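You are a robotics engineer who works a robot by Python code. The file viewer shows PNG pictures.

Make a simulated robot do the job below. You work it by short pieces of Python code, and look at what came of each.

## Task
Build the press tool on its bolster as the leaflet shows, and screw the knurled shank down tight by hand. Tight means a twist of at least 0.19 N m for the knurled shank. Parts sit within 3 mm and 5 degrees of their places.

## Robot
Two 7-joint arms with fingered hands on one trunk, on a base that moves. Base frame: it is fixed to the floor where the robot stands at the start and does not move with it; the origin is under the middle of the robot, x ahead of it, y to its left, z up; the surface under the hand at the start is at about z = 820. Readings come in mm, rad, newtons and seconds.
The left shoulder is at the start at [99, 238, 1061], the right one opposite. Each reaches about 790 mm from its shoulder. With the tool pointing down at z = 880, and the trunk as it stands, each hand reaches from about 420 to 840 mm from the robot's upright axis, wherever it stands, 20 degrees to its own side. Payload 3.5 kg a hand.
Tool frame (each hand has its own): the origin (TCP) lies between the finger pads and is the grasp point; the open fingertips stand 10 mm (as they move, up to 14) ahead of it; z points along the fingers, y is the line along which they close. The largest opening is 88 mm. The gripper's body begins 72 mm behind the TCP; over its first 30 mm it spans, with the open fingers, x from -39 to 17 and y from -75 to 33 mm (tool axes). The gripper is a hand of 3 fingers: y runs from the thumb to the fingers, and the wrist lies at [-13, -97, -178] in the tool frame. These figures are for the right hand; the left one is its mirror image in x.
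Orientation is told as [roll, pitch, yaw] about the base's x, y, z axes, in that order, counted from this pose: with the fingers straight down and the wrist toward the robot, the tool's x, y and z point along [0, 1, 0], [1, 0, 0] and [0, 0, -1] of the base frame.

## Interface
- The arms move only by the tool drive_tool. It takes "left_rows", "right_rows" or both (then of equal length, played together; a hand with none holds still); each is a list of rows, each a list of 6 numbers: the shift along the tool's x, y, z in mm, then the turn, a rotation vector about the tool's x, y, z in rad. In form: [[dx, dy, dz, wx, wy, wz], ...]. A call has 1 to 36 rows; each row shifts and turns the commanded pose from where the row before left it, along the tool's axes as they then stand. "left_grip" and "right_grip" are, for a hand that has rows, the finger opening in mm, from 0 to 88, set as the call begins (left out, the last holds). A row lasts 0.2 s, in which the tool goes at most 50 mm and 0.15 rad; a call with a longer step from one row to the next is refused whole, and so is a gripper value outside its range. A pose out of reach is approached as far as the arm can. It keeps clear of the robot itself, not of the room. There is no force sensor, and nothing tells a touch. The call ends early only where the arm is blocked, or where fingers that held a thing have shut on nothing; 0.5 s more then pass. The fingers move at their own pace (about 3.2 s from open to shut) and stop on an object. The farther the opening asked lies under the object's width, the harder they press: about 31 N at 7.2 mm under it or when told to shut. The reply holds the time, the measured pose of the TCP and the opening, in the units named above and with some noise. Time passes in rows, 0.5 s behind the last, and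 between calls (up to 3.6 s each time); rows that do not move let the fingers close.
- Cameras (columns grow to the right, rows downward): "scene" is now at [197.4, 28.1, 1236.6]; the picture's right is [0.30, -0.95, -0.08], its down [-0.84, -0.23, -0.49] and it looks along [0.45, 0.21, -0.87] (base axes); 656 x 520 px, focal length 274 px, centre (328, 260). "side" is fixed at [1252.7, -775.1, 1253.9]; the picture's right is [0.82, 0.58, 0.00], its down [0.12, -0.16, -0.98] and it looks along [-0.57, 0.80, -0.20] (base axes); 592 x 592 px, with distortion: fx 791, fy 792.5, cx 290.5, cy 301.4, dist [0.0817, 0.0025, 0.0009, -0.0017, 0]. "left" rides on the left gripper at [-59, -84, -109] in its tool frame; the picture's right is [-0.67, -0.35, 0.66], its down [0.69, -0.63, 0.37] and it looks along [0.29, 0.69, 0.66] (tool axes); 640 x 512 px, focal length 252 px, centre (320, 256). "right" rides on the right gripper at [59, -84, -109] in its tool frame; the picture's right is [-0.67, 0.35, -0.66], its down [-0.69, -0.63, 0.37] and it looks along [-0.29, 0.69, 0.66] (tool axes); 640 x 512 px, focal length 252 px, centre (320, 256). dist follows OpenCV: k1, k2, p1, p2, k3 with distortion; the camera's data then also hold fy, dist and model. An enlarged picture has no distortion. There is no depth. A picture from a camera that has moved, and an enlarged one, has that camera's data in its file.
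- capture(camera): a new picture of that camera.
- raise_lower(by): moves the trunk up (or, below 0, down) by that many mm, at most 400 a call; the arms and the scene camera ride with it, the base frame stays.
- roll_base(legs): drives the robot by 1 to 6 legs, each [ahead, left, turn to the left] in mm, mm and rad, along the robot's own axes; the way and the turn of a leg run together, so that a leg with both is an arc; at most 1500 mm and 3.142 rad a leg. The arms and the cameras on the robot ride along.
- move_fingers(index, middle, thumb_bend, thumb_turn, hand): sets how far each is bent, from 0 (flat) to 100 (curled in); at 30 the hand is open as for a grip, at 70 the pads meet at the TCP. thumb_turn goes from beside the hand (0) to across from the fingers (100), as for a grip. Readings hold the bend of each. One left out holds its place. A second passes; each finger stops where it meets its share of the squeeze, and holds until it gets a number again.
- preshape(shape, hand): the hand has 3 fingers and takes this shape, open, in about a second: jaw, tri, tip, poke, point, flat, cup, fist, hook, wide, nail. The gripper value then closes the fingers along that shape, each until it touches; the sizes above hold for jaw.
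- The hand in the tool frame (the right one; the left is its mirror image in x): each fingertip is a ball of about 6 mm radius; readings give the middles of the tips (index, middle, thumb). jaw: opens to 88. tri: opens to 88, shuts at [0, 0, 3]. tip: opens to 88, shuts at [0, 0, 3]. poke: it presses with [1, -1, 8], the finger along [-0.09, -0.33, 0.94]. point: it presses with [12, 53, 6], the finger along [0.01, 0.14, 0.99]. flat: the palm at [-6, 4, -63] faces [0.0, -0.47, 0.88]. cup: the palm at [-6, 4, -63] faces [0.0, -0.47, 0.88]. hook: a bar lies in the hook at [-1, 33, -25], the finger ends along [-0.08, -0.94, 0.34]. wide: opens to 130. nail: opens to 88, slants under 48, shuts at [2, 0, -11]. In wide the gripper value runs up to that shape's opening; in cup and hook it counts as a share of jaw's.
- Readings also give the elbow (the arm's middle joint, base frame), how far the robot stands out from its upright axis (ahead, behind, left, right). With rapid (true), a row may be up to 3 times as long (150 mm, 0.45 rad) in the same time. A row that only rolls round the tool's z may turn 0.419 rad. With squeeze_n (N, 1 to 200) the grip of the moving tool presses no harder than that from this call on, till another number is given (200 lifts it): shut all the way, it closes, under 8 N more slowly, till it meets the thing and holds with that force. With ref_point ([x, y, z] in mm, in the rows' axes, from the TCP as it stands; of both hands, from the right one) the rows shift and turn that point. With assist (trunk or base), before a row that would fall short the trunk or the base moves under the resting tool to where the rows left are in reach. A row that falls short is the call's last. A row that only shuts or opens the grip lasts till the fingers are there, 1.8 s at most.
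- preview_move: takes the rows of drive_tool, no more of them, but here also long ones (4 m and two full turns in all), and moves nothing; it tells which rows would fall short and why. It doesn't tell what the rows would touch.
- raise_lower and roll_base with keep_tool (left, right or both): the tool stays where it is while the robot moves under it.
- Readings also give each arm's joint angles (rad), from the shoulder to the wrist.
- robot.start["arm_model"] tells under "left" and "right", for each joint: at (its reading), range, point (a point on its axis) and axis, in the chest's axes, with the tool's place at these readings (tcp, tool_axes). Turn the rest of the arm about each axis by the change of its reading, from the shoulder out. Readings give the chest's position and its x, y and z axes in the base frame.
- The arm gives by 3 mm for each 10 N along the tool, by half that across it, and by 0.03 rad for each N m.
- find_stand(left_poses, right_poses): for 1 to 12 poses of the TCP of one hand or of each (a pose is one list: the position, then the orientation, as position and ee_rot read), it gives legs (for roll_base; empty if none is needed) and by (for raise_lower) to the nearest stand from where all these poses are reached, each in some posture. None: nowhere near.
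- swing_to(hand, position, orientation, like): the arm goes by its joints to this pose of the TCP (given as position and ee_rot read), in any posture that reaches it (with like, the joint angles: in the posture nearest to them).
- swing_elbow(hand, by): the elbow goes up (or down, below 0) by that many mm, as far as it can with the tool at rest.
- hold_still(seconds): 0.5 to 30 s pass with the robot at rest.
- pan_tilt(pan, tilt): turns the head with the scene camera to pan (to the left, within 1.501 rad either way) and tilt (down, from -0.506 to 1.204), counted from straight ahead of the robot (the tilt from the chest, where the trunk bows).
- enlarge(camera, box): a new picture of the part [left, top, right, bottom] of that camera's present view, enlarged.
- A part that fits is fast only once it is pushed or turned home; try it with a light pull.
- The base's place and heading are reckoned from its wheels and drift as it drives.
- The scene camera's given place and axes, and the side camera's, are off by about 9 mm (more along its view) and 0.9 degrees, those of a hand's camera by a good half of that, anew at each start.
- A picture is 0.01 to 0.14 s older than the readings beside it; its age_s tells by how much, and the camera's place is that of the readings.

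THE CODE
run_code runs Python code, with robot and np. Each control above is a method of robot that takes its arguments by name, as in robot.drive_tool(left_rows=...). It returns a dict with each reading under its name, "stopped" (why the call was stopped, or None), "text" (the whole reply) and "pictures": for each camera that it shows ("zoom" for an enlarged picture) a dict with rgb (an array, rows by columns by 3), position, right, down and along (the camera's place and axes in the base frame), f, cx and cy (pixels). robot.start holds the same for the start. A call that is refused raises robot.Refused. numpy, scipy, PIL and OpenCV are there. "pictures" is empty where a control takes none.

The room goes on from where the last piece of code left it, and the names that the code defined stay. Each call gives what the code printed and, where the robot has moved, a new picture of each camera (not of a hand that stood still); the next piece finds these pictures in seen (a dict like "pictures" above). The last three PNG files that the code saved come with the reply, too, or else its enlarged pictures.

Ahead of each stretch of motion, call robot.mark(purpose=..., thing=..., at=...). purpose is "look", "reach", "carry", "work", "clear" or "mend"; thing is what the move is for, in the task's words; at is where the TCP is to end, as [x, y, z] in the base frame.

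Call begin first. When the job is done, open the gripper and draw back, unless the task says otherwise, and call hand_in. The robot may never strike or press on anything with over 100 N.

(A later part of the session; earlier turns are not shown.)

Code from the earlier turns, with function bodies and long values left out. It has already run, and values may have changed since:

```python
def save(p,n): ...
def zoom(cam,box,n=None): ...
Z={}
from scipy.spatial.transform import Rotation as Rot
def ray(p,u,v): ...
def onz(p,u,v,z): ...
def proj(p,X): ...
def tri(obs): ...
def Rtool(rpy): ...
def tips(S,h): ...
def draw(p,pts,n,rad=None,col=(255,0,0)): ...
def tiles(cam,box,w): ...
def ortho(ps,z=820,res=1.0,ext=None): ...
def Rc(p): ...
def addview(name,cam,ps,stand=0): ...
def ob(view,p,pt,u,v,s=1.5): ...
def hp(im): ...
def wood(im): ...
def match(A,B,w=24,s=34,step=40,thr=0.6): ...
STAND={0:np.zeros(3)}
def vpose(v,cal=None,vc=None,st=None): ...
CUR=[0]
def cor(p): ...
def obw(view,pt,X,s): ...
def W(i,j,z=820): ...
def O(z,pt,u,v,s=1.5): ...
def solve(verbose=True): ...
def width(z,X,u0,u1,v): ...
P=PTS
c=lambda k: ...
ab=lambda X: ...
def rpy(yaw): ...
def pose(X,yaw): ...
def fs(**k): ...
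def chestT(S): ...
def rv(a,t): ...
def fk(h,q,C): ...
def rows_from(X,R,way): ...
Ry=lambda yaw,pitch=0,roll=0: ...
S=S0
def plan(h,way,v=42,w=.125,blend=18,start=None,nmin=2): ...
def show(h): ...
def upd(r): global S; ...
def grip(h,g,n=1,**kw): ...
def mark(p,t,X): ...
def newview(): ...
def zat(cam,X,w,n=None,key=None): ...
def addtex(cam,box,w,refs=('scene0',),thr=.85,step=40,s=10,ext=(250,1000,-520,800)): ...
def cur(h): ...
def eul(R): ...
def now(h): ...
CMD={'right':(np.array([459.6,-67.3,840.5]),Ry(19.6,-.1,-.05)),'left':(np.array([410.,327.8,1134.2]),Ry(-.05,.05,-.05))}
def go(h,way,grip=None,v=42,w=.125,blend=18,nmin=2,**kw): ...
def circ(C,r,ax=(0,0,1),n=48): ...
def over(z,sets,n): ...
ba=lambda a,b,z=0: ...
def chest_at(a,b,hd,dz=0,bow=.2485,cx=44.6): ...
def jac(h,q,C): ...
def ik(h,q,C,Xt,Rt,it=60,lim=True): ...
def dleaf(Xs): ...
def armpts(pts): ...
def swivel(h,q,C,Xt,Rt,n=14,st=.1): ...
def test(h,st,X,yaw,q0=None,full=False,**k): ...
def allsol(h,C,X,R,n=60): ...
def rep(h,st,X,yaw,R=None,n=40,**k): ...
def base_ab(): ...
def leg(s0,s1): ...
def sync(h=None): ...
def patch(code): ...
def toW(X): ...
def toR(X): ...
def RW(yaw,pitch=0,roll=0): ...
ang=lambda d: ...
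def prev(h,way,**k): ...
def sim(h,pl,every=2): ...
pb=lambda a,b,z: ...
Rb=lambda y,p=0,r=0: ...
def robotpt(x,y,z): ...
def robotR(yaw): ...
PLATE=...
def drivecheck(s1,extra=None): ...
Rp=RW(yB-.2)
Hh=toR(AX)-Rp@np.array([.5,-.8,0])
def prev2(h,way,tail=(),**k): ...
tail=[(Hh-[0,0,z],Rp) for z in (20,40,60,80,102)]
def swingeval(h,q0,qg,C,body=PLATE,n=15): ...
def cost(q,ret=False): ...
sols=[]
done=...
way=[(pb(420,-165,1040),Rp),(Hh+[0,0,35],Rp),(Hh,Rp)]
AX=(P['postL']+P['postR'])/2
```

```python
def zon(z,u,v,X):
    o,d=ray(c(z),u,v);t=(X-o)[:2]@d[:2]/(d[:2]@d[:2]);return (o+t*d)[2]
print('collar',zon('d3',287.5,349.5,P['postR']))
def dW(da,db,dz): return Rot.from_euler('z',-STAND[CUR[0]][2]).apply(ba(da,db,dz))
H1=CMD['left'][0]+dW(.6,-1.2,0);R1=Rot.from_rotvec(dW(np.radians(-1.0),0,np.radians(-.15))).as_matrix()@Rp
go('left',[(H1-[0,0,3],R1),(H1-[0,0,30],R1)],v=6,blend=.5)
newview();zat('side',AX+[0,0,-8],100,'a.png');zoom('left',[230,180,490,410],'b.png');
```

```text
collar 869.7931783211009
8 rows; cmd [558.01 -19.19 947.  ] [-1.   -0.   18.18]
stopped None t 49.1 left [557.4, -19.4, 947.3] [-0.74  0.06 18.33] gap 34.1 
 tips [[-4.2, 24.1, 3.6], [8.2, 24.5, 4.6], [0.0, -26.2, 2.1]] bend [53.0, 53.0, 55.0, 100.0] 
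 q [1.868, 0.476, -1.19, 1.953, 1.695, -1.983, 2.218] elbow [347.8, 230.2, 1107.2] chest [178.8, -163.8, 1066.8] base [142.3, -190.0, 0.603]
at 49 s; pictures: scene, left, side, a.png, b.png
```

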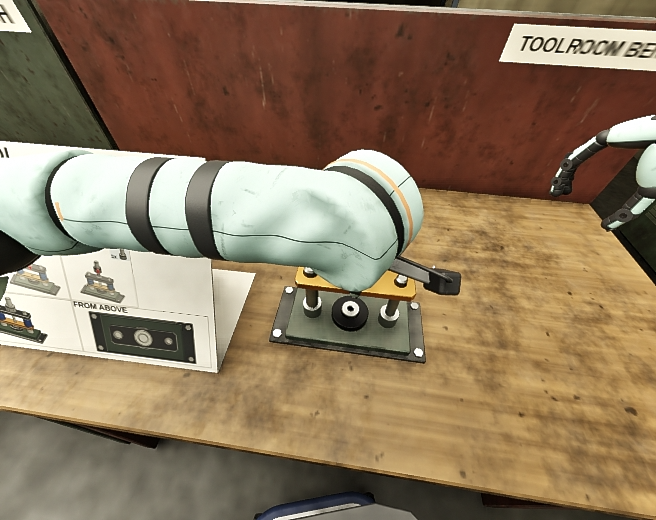

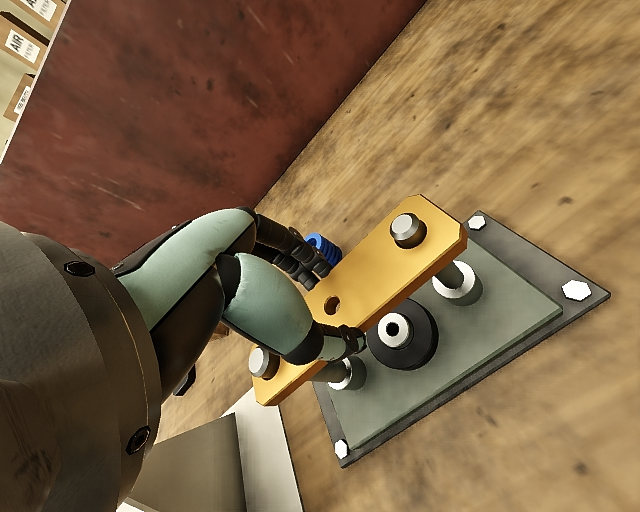

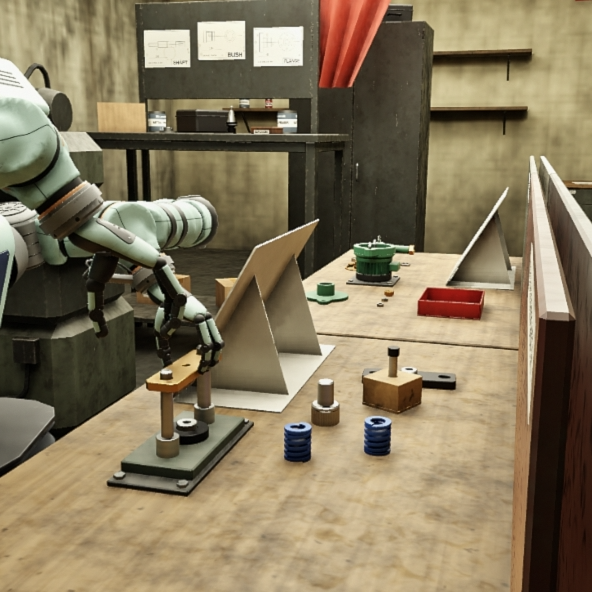

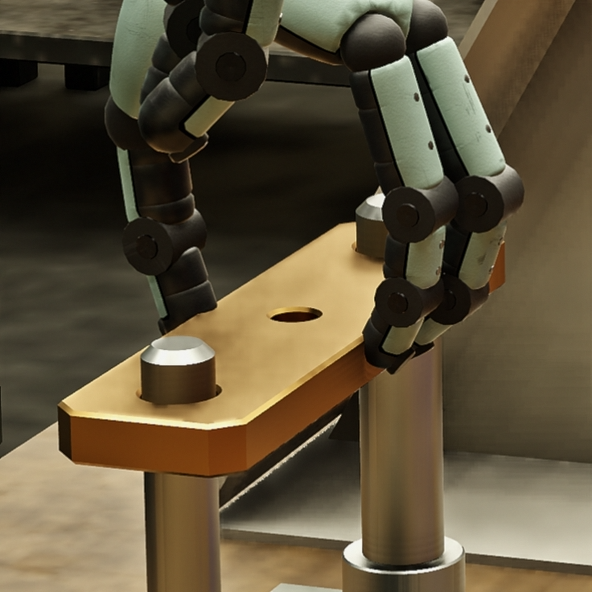

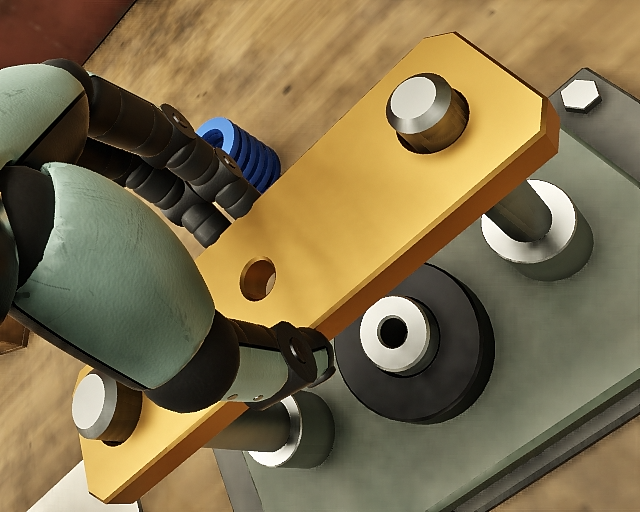

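```python
H2=H1+dW(.3,0,0);H2[2]=881
go('left',[(H2,R1)],v=13)
newview();zat('side',AX+[0,0,-75],110,'a.png');zoom('left',[230,180,490,410],'b.png');
X,R,pts,_=fk('left',S['left_joint angles'],chestT(S));print(dleaf(toW(armpts(pts))).min())
```

```text
8 rows; cmd [558.29 -19.1  881.  ] [-1.   -0.   18.18]
stopped None t 51.2 left [557.2, -18.5, 881.9] [-0.86  0.06 18.45] gap 33.8 
 tips [[-4.2, 24.1, 3.6], [9.2, 25.5, 3.1], [0.6, -27.0, 2.8]] bend [53.0, 53.0, 55.0, 100.0] 
 q [1.742, 0.433, -1.285, 1.96, 1.501, -1.925, 2.225] elbow [348.7, 230.2, 1063.1] chest [179.3, -163.3, 1065.9] base [142.3, -189.9, 0.603]
98.82474507027581
at 51 s; pictures: scene, left, side, a.png, b.png
```

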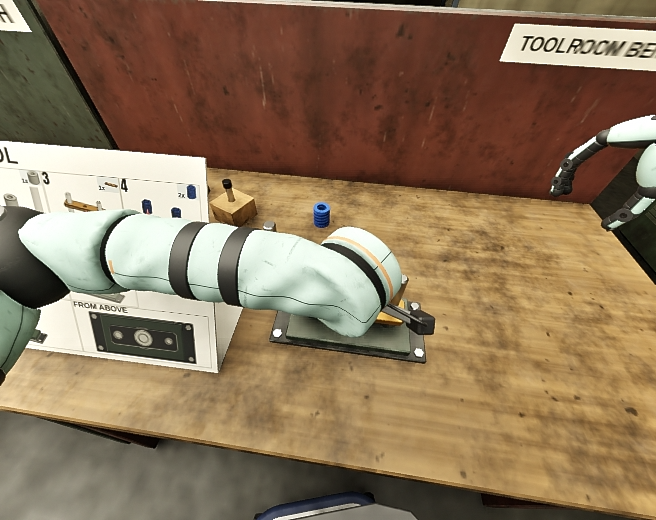

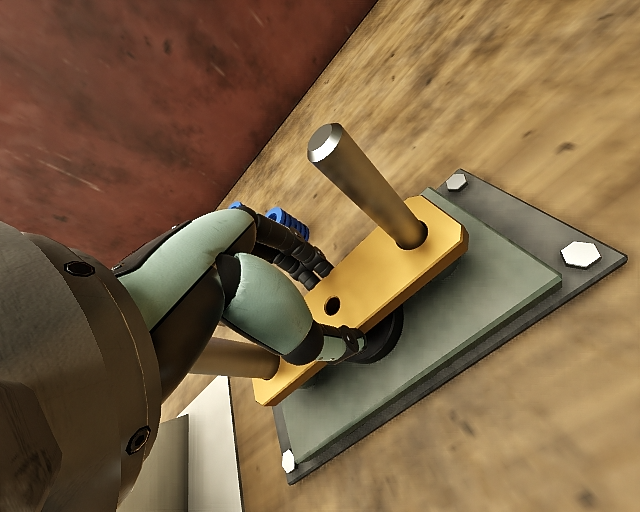

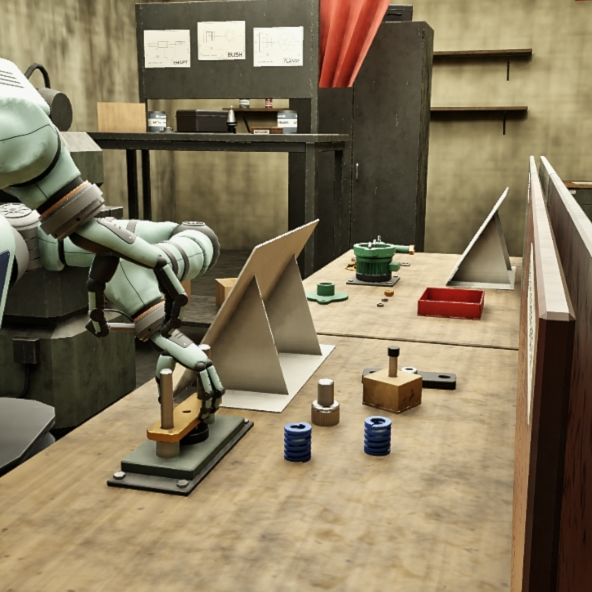

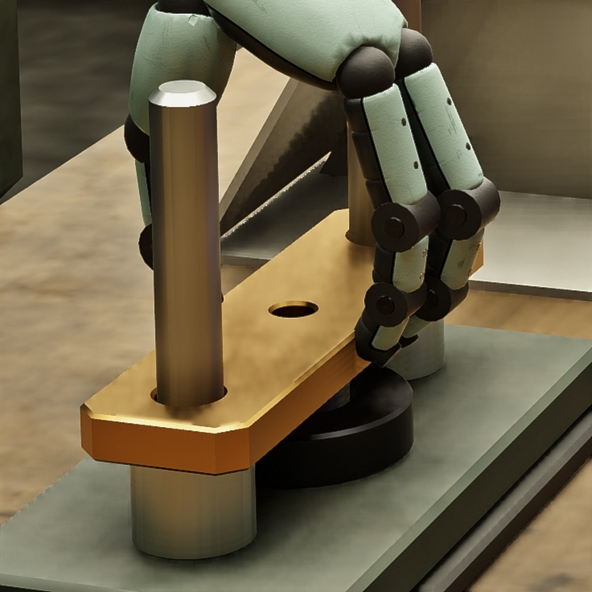

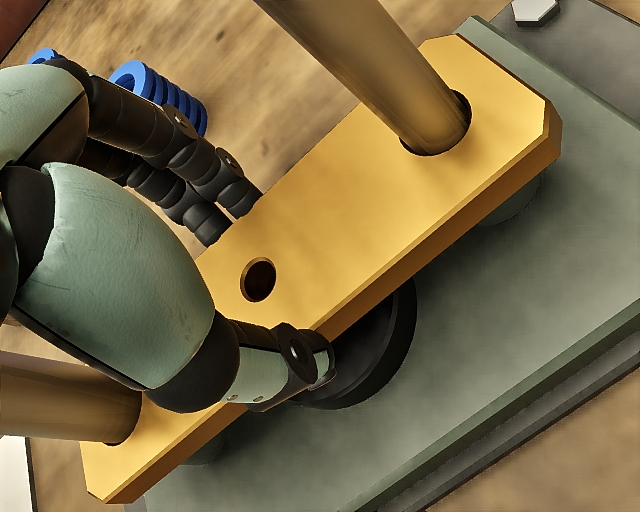

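```python
wayL=[(H2+[0,0,125],Rp),(pb(450,-150,1120),Rp),(robotpt(440,150,1150),robotR(-12))]
pl=prev2('left',wayL);sim('left',pl,3)
HAND=np.array([[0,45,8],[0,-40,8],[-59,-84,-95],[-75,-100,-95],[0,50,-30]]);print([int(dleaf(toW(X+HAND@R.T)).min()) for X,R in pl])
sN,sF=toR(P['sprN']),toR(P['sprF']);pL,pR=toR(P['postL']),toR(P['postR'])
for yw in (0,20,35,45,55):
    R=Rb(yw);way=[(sN+[0,0,130],R),(sN-[0,0,8],R),(sN+[0,0,140],R),(pR+[0,0,50],R),(pR-[0,0,42],R),(pR+[0,0,50],R),(sF+[0,0,100],R),(sF-[0,0,8],R),(sF+[0,0,120],R),(pL+[0,0,50],R),(pL-[0,0,42],R)]
    print(yw,robot.preview_move(right_rows=rows_from(*CMD['right'],way))['text'].split('\n')[0][:200])
```

```text
13 every row is in reach
0 0.001 [ 1.75  0.44 -1.27  1.95  1.52 -1.92  2.21] el [ 383.  110. 1066.] clear 101
3 0.000 [ 1.99  0.51 -1.14  1.9   1.85 -2.02  2.18] el [ 376.  106. 1148.] clear 154
6 0.000 [ 2.2   0.72 -1.03  1.96  2.21 -2.1   2.18] el [ 333.  141. 1225.] clear 245
9 0.000 [ 2.1   1.06 -0.91  2.07  2.34 -2.14  2.02] el [ 274.  230. 1214.] clear 245
12 0.001 [ 1.98  1.28 -0.79  2.07  2.39 -2.15  1.82] el [ 223.  276. 1195.] clear 258
[191, 189, 188, 187, 176, 163, 152, 126, 95, 73, 72, 77, 79]
0 right hand would fall short: row 5, 6, 11 (row 5: the arm would meet the other arm; short by 69.0 mm and 0.0 rad; the last pose is in reach with the trunk moved by 150.0 mm; with assist the robot look
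20 right hand would fall short: row 5, 11 (row 5: the arm would meet the other arm; short by 40.0 mm and 0.0 rad; the last pose is in reach with the trunk moved by 200.0 mm; with assist the robot looks f
35 right hand would fall short: row 11 (row 11: the arm would meet the other arm; short by 83.0 mm and 0.0 rad; the last pose is in reach with the trunk moved by 200.0 mm; with assist the robot looks for
45 right hand would fall short: row 7, 8, 9, 11 (row 7: joint 7 at its end (1 is at the shoulder); short by 30.0 mm and 0.0 rad; the last pose is in reach with the trunk moved by 200.0 mm; with assist th
55 right hand would fall short: row 1, 3, 7, 8, 9, 10, 11 (row 1: joint 7 at its end (1 is at the shoulder); short by 8.0 mm and 0.017 rad; the last pose is in reach with the trunk moved by 200.0 mm; wit
at 51 s; pictures: scene, side
```

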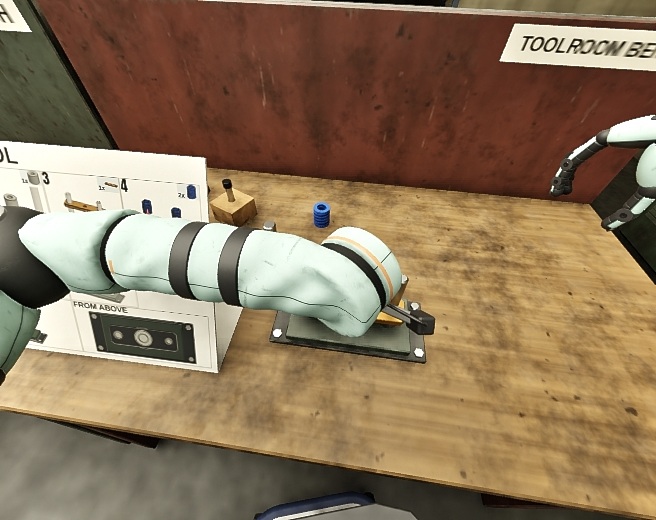

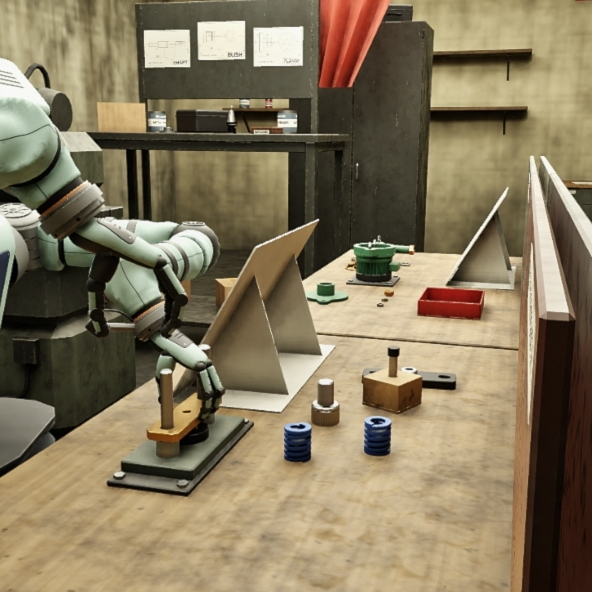

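```python
mark('clear','stripper plate',wayL[-1][0])
grip('left',58)
go('left',wayL,blend=14)
Rn=Rb(42);Gn=sN-Rn@np.array([-2,.3,0])
way=[(Gn+[0,0,110],Rn),(Gn+[0,0,24],Rn)]
pl=prev2('right',way,[(Gn-[0,0,9],Rn)])
mark('reach','spring',Gn-[0,0,9])
go('right',way,grip=52)
newview();addtex('right',[0,0,400,300],200,refs=('scene13',),s=10,step=50)
zat('side',P['sprN']+[0,0,10],110,'a.png');zat('right',P['sprN'],150,'b.png');zat('side',AX+[0,0,-75],130,'c.png',key='d9');
```

```text
stopped None t 52.3 left [558.2, -18.4, 881.1] [-0.86  0.06 18.33] gap 58.9 
 tips [[-5.2, 35.3, 4.5], [9.0, 34.8, 3.7], [-0.8, -36.4, 3.7]] bend [44.0, 44.0, 44.0, 100.0] 
 q [1.74, 0.435, -1.285, 1.958, 1.497, -1.922, 2.22] elbow [348.5, 230.7, 1059.1] chest [178.9, -163.6, 1065.9] base [142.3, -189.9, 0.603]
13 rows; cmd [ 419.63  183.18 1150.  ] [ 0.    0.   22.55]
stopped None t 55.9 left [419.6, 183.4, 1148.9] [-0.06 -0.23 22.46] gap 58.9 
 tips [[-5.2, 35.3, 4.5], [9.0, 35.3, 3.0], [0.2, -35.3, 2.7]] bend [44.0, 43.0, 44.0, 99.0] 
 q [1.998, 1.293, -0.808, 2.073, 2.391, -2.128, 1.813] elbow [142.0, 336.9, 1197.4] chest [179.5, -163.8, 1066.4] base [142.3, -189.9, 0.603]
12 every row is in reach
12 rows; cmd [687.95  58.39 890.09] [ 0.    0.   60.53]
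stopped None t 58.8 right [688.4, 57.2, 889.4] [ 0.06  0.06 60.22] gap 52.1 
 tips [[5.7, 32.0, 3.8], [-10.2, 31.9, 2.4], [-0.2, -33.0, 2.5]] bend [46.0, 46.0, 46.0, 100.0] 
 q [1.623, 1.049, -1.272, 1.817, -2.314, 1.197, -2.66] elbow [662.0, -324.5, 1088.2] chest [179.2, -161.7, 1065.9] base [142.3, -189.9, 0.603]
right18 scene13 7 [-0.48 -3.28]
at 59 s; pictures: scene, right, left, side, a.png, b.png, c.png
```

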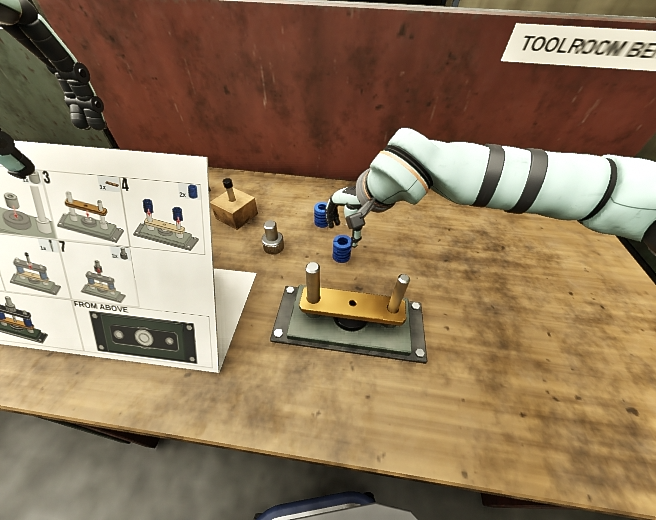

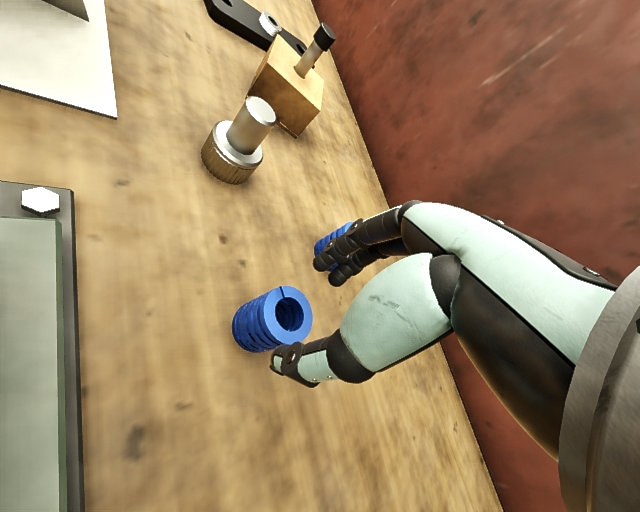

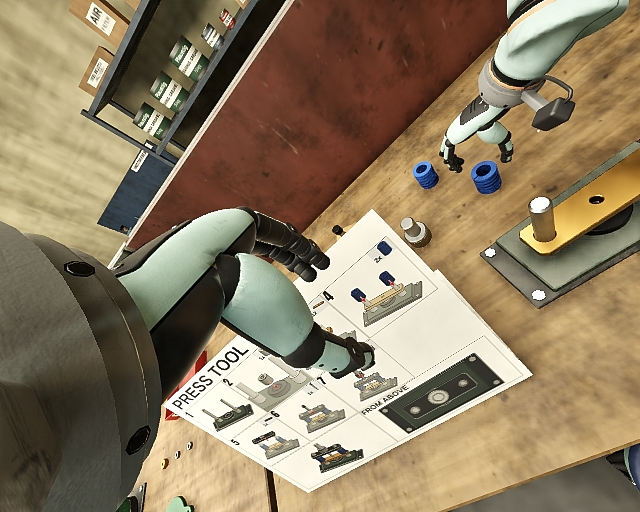

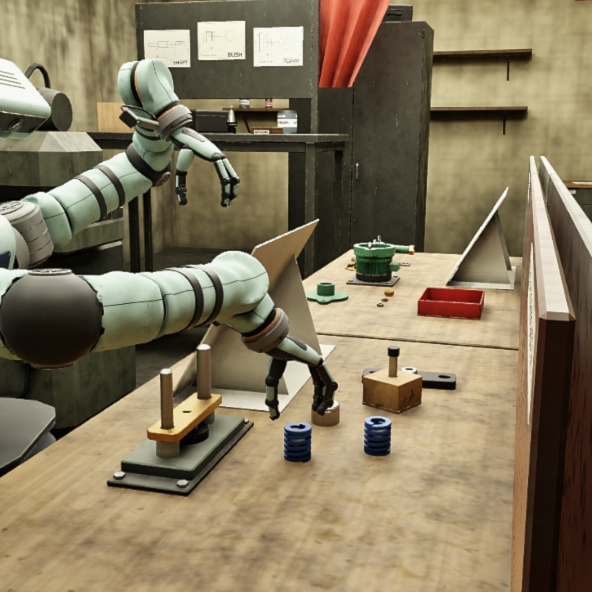

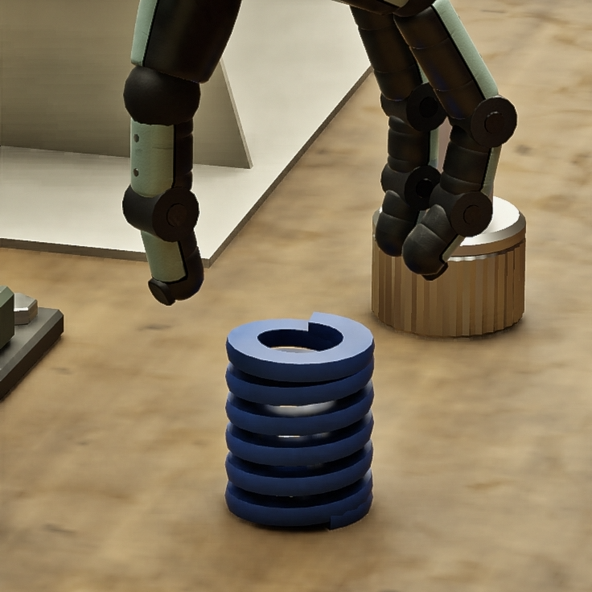

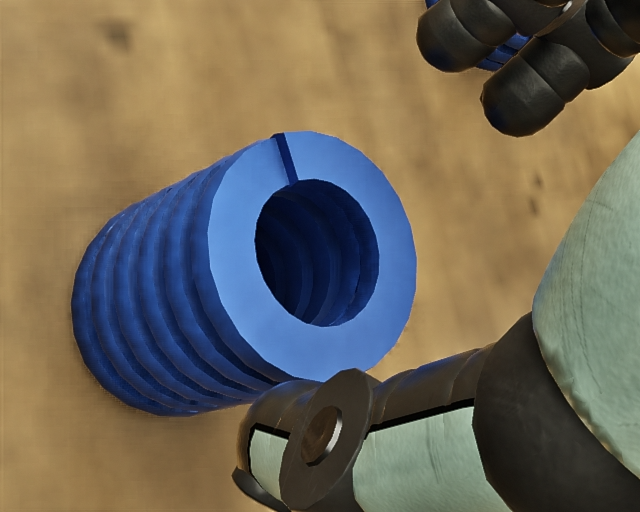

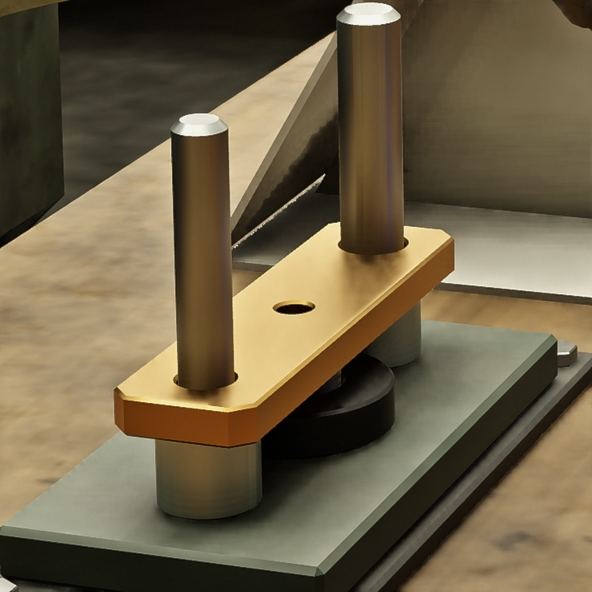

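```python
X,R=now('right');print(R.T@(toR(onz(c('right'),316,253,P['sprN'][2]))-X), 'stripper top',zon('d9',294,307,AX))
go('right',[(Gn-[0,0,7],Rn)],v=14)
grip('right',20,squeeze_n=14)
newview();zat('side',P['sprN']+[0,0,5],110,'a.png');zat('right',P['sprN']-[0,0,10],150,'b.png');
```

```text
now right [687.63  58.01 890.9 ] [ 0.13 -0.02 60.38]
[-0.97  1.01 24.8 ] stripper top 882.23828051258
5 rows; cmd [687.95  58.39 859.09] [ 0.    0.   60.53]
stopped None t 60.0 right [689.3, 58.6, 858.8] [ 0.06  0.06 60.22] gap 52.1 
 tips [[5.7, 32.0, 3.8], [-10.2, 31.9, 2.4], [-0.2, -33.0, 2.5]] bend [46.0, 46.0, 46.0, 100.0] 
 q [1.571, 1.023, -1.292, 1.803, -2.368, 1.15, -2.621] elbow [661.4, -319.6, 1070.9] chest [179.3, -161.7, 1065.9] base [142.3, -189.9, 0.603]
stopped None t 61.3 right [689.3, 58.5, 858.7] [ 0.06  0.06 60.22] gap 29.5 
 tips [[5.0, 20.0, 3.7], [-8.6, 21.2, 3.9], [1.0, -22.8, 1.8]] bend [57.0, 57.0, 55.0, 100.0] 
 q [1.571, 1.025, -1.292, 1.805, -2.368, 1.15, -2.621] elbow [661.4, -319.6, 1070.9] chest [179.4, -161.6, 1065.9] base [142.3, -189.9, 0.603]
at 61 s; pictures: scene, right, side, a.png, b.png
```

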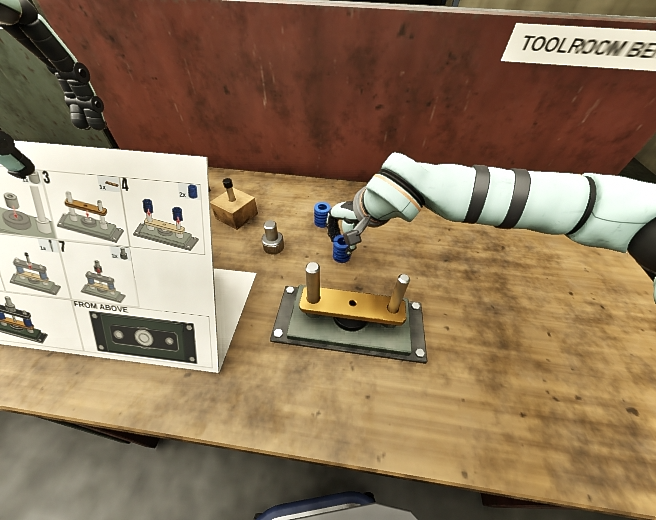

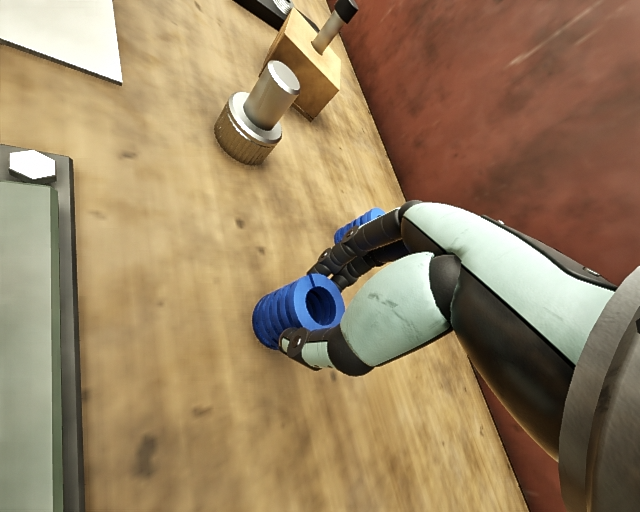

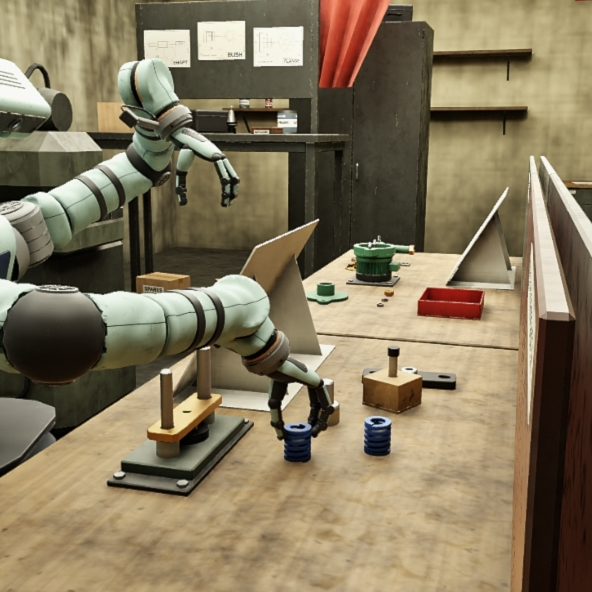

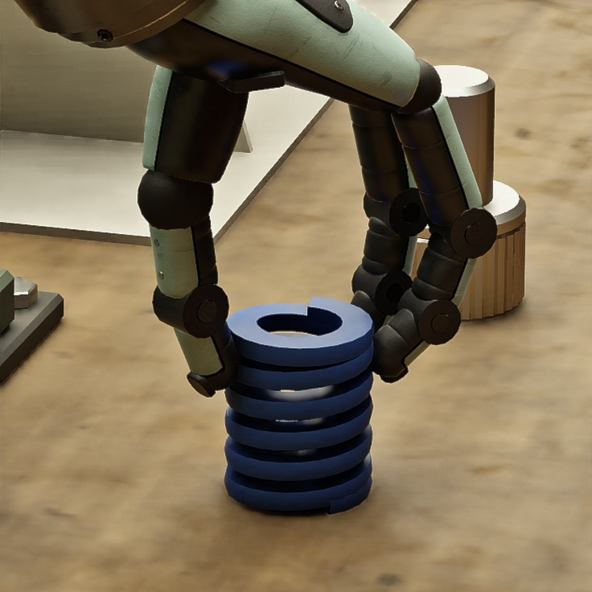

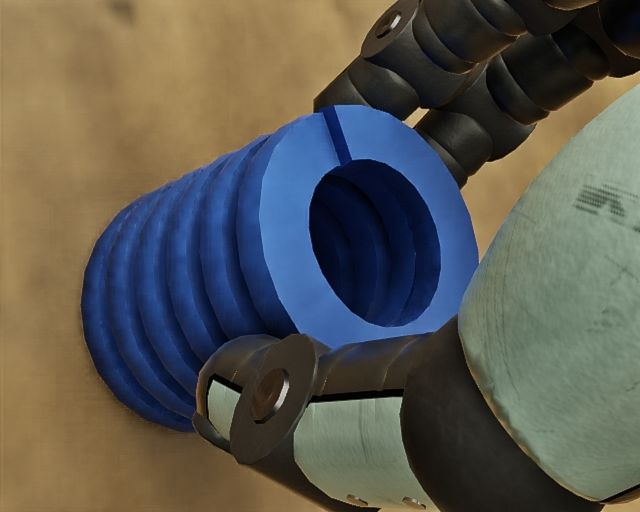

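```python
T=pR+(Gn-sN);T[2]=1003
way=[(Gn+[0,0,120],Rn),(T+dW(35,15,22),Rn),(T+[0,0,18],Rn),(T,Rn)]
pl=prev2('right',way,[(T-[0,0,40],Rn),(T-[0,0,85],Rn)],v=34,blend=12)
mark('carry','spring',[T[0],T[1],920])
go('right',way,v=34,blend=12)
def look(X,ws=100,wc=110,tex=True):
    newview()
    if tex: addtex('scene',[230,330,620,450],200,refs=(REF[0],),s=10,step=50);solve(False)
    zat('side',X,ws,'a.png');zat('scene',X,wc,'c.png')
REF=['scene13']
look(P['postR']+[0,0,15]);zat('left',P['postR']+[0,0,15],130,'b.png');
```

```text
12 every row is in reach
12 rows; cmd [ 574.22  -76.05 1003.  ] [ 0.    0.   60.53]
stopped None t 64.1 right [573.9, -76.5, 1003.6] [ 0.17  0.06 60.22] gap 28.9 
 tips [[5.6, 19.1, 3.1], [-9.0, 20.0, 3.0], [-0.6, -23.1, 3.5]] bend [58.0, 57.0, 55.0, 100.0] 
 q [1.81, 1.515, -1.084, 2.447, -2.073, 1.436, -2.536] elbow [622.4, -440.4, 1163.3] chest [179.3, -162.2, 1065.9] base [142.3, -189.9, 0.603]
scene20 scene13 12 [ 0.27 -0.21]
table z 821.29 median res 0.24 1205
scene [-1.94  2.92  4.45] [ 1.2  -0.53  0.33]
side [ 3.81 -4.21 -0.57] [-0.55 -0.29 -0.49]
left [-5.28 -0.62 -8.18] [ 0.14 -0.02 -0.17]
right [ 1.01 -1.3   3.92] [-0.45  0.27 -0.15]
stand 1 [-6.48 -8.66] -1.1055880858326437
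stand 2 [-20.28  -4.47] 0.9604295799954763
outliers [('left0', 'leftt0', np.float64(3.2))] 12
at 64 s; pictures: scene, right, side, a.png, c.png, b.png
```

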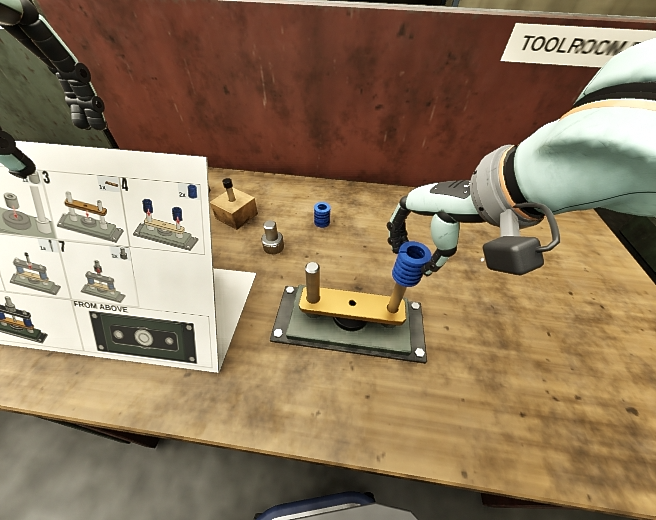

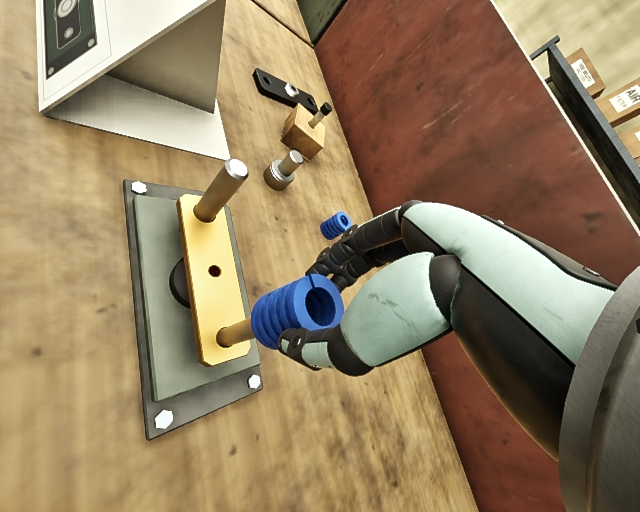

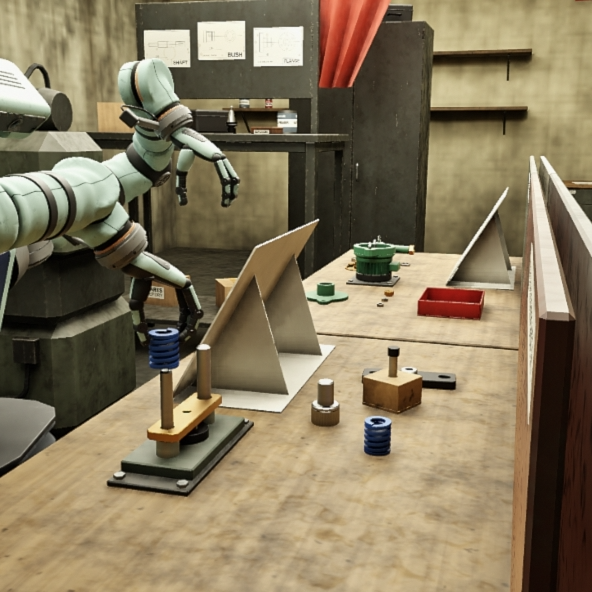

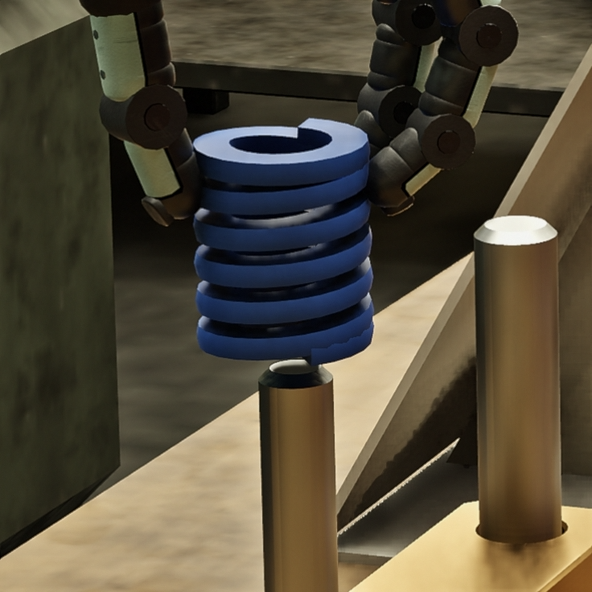

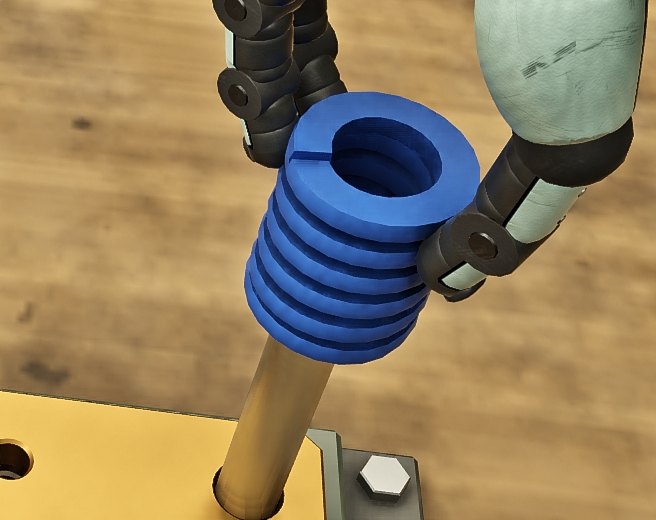

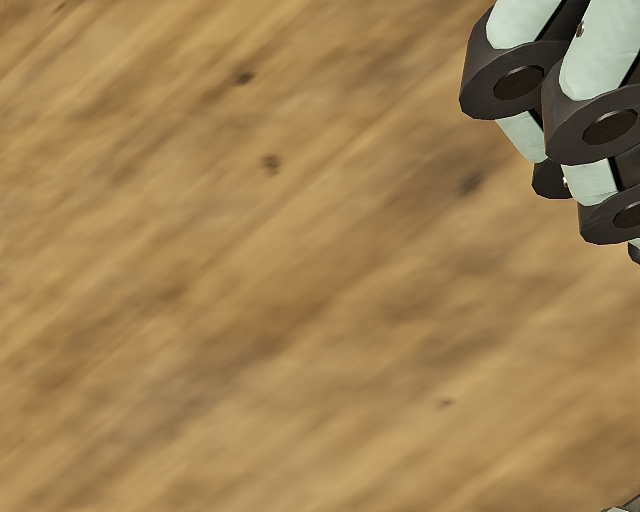

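```python
Xs,e=tri([(c('side'),281,142),(c('scene'),386,157)]);d=ab(Xs-P['postR']);print(d,e);assert np.hypot(*d[:2])<4.5
C=CMD['right'][0]+dW(-d[0],-d[1],0);dz=Xs[2]-(882+44.6)
go('right',[(C-[0,0,3],Rn),(C-[0,0,22],Rn)],v=6,blend=.5)
newview();zat('side',P['postR'],100,'a.png');print(dz)
```

```text
[-1.33 -1.78 50.8 ] [0.15 0.15]
6 rows; cmd [574.92 -73.94 981.  ] [ 0.    0.   60.53]
stopped None t 65.6 right [574.3, -74.4, 980.1] [ 0.17  0.06 60.33] gap 28.9 
 tips [[5.6, 19.1, 3.1], [-9.0, 20.0, 3.0], [-0.6, -23.1, 3.5]] bend [58.0, 57.0, 55.0, 100.0] 
 q [1.758, 1.497, -1.112, 2.471, -2.149, 1.407, -2.489] elbow [626.8, -437.9, 1158.7] chest [179.1, -162.2, 1065.9] base [142.3, -189.9, 0.603]
83.22598440607317
at 66 s; pictures: scene, right, side, a.png
```

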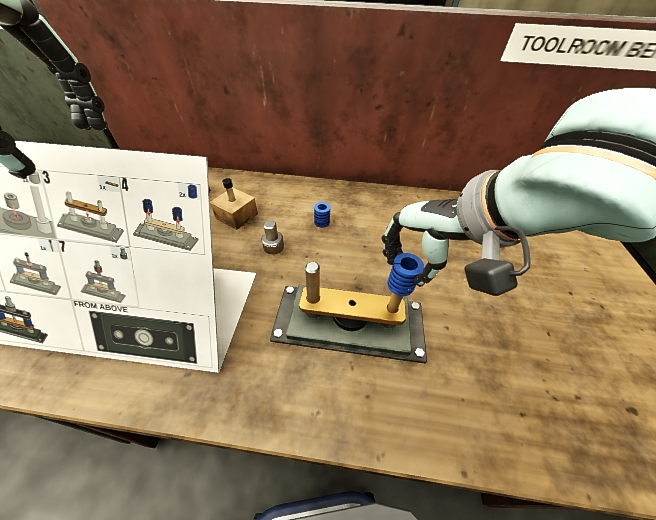

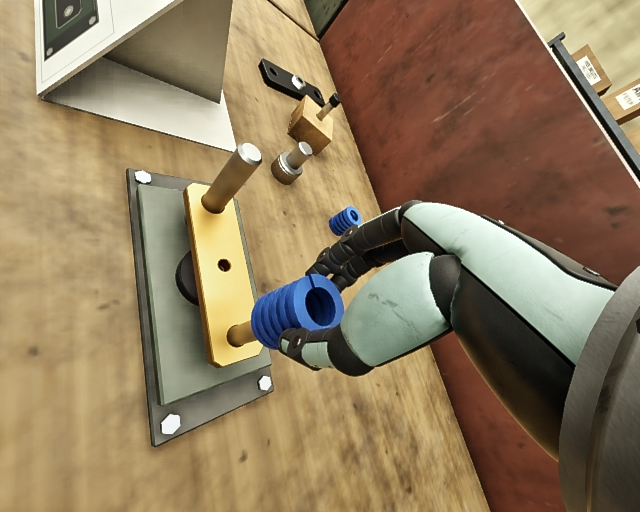

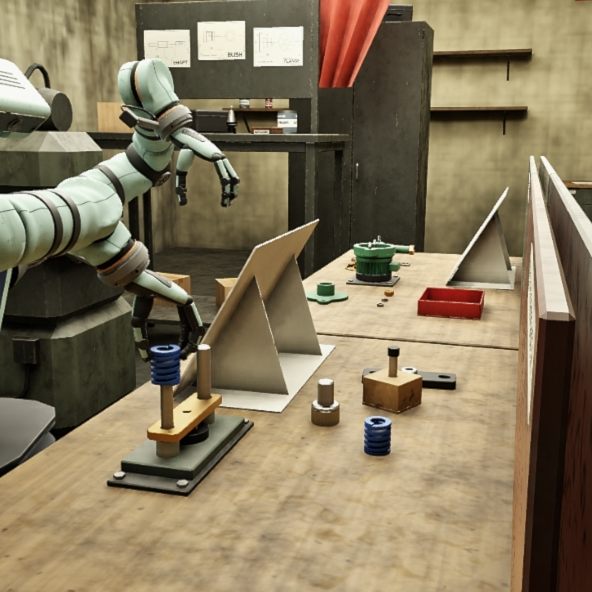

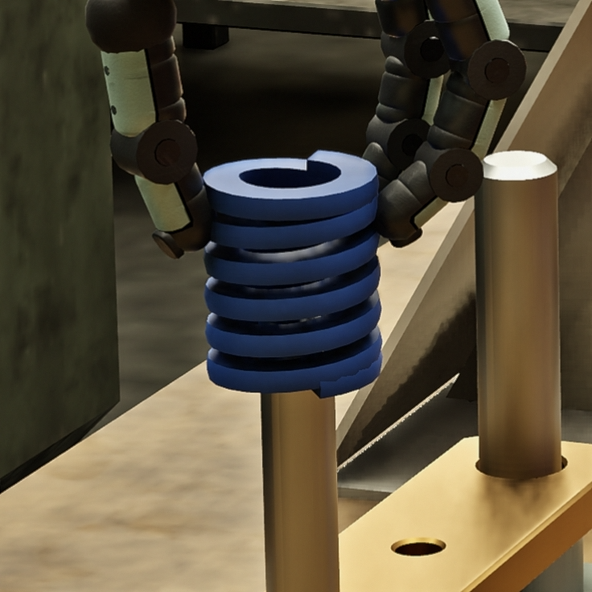

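```python
E=C-[0,0,dz-.5]+dW(.6,0,0)
pl=prev2('right',[(E,Rn)],v=16)
go('right',[(E,Rn)],v=16)
newview();zat('side',P['postR']-[0,0,35],110,'a.png');
Rf=Rb(30);sF=toR(P['sprF']);Gf=sF-Rf@np.array([-2,.3,0])
wayF=[(E+[0,0,75],Rn),(pb(620,-200,1000),Rb(35)),(Gf+[0,0,90],Rf),(Gf+[0,0,22],Rf)]
pl=prev2('right',wayF,[(Gf-[0,0,7],Rf)],blend=12)
for X,R in pl: print(ab(toW(X)).round())
```

```text
6 every row is in reach
6 rows; cmd [575.49 -73.75 920.27] [ 0.    0.   60.53]
stopped None t 67.3 right [576.1, -75.1, 921.7] [ 0.23  0.   60.22] gap 28.5 
 tips [[5.0, 20.2, 4.1], [-10.7, 19.9, 3.2], [1.8, -23.8, 3.5]] bend [57.0, 57.0, 55.0, 100.0] 
 q [1.607, 1.457, -1.196, 2.515, -2.377, 1.332, -2.377] elbow [634.5, -437.3, 1129.1] chest [179.1, -162.2, 1065.9] base [142.3, -189.9, 0.603]
13 every row is in reach
[ 502. -250.  930.]
[ 502. -250.  960.]
[ 509. -247.  993.]
[ 543. -233.  997.]
[ 580. -217.  998.]
[ 616. -201.  999.]
[ 648. -180.  991.]
[ 679. -157.  980.]
[ 710. -134.  970.]
[ 741. -112.  958.]
[ 751. -105.  928.]
[ 751. -105.  898.]
[ 751. -105.  888.]
at 67 s; pictures: scene, right, side, a.png
```

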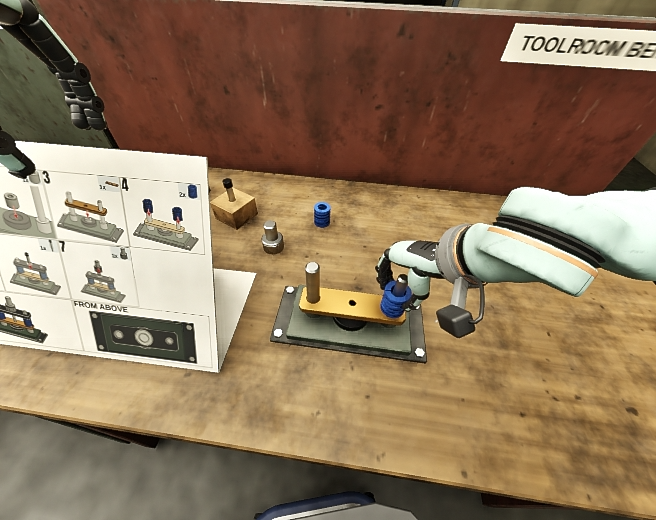

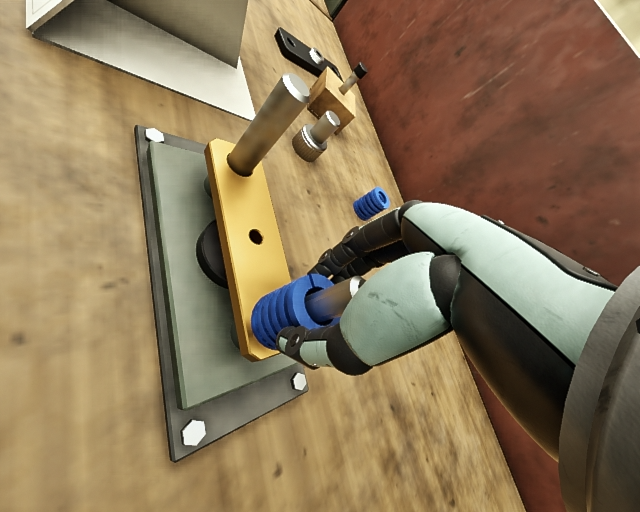

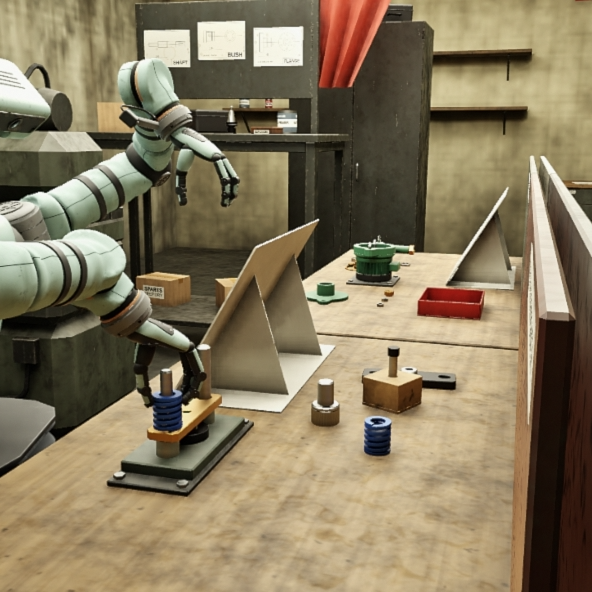

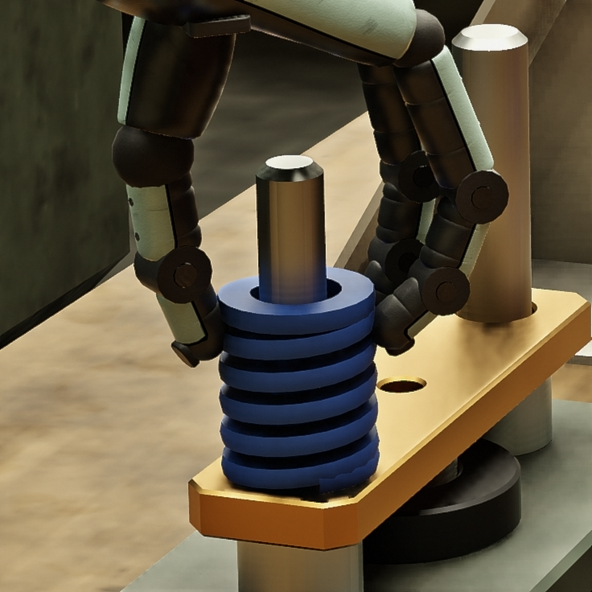

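```python
mark('clear','spring',E+[0,0,75])
grip('right',52)
mark('reach','second spring',Gf-[0,0,7])
go('right',wayF,blend=12)
newview();zat('side',P['sprF']+[0,0,10],110,'a.png');zat('right',P['sprF'],150,'b.png');zat('scene',P['postR']-[0,0,35],100,'c.png');
```

```text
stopped None t 68.6 right [576.2, -75.2, 922.1] [ 0.11  0.   60.22] gap 53.4 
 tips [[4.8, 32.0, 4.4], [-10.3, 32.1, 3.8], [-0.4, -32.9, 2.5]] bend [46.0, 46.0, 46.0, 99.0] 
 q [1.609, 1.459, -1.196, 2.513, -2.375, 1.332, -2.377] elbow [634.5, -437.3, 1129.1] chest [178.8, -163.7, 1067.6] base [142.3, -189.9, 0.603]
13 rows; cmd [765.71 143.34 887.87] [ 0.    0.   48.54]
stopped None t 72.2 right [765.1, 143.9, 889.4] [ 0.    0.06 48.53] gap 53.5 
 tips [[4.8, 32.0, 4.4], [-10.3, 32.1, 3.8], [-0.4, -32.9, 2.5]] bend [46.0, 46.0, 46.0, 99.0] 
 q [1.721, 0.721, -1.311, 1.21, -2.276, 1.194, -2.737] elbow [645.0, -218.4, 1082.0] chest [180.6, -161.3, 1064.7] base [142.3, -189.9, 0.603]
at 72 s; pictures: scene, right, side, a.png, b.png, c.png
```

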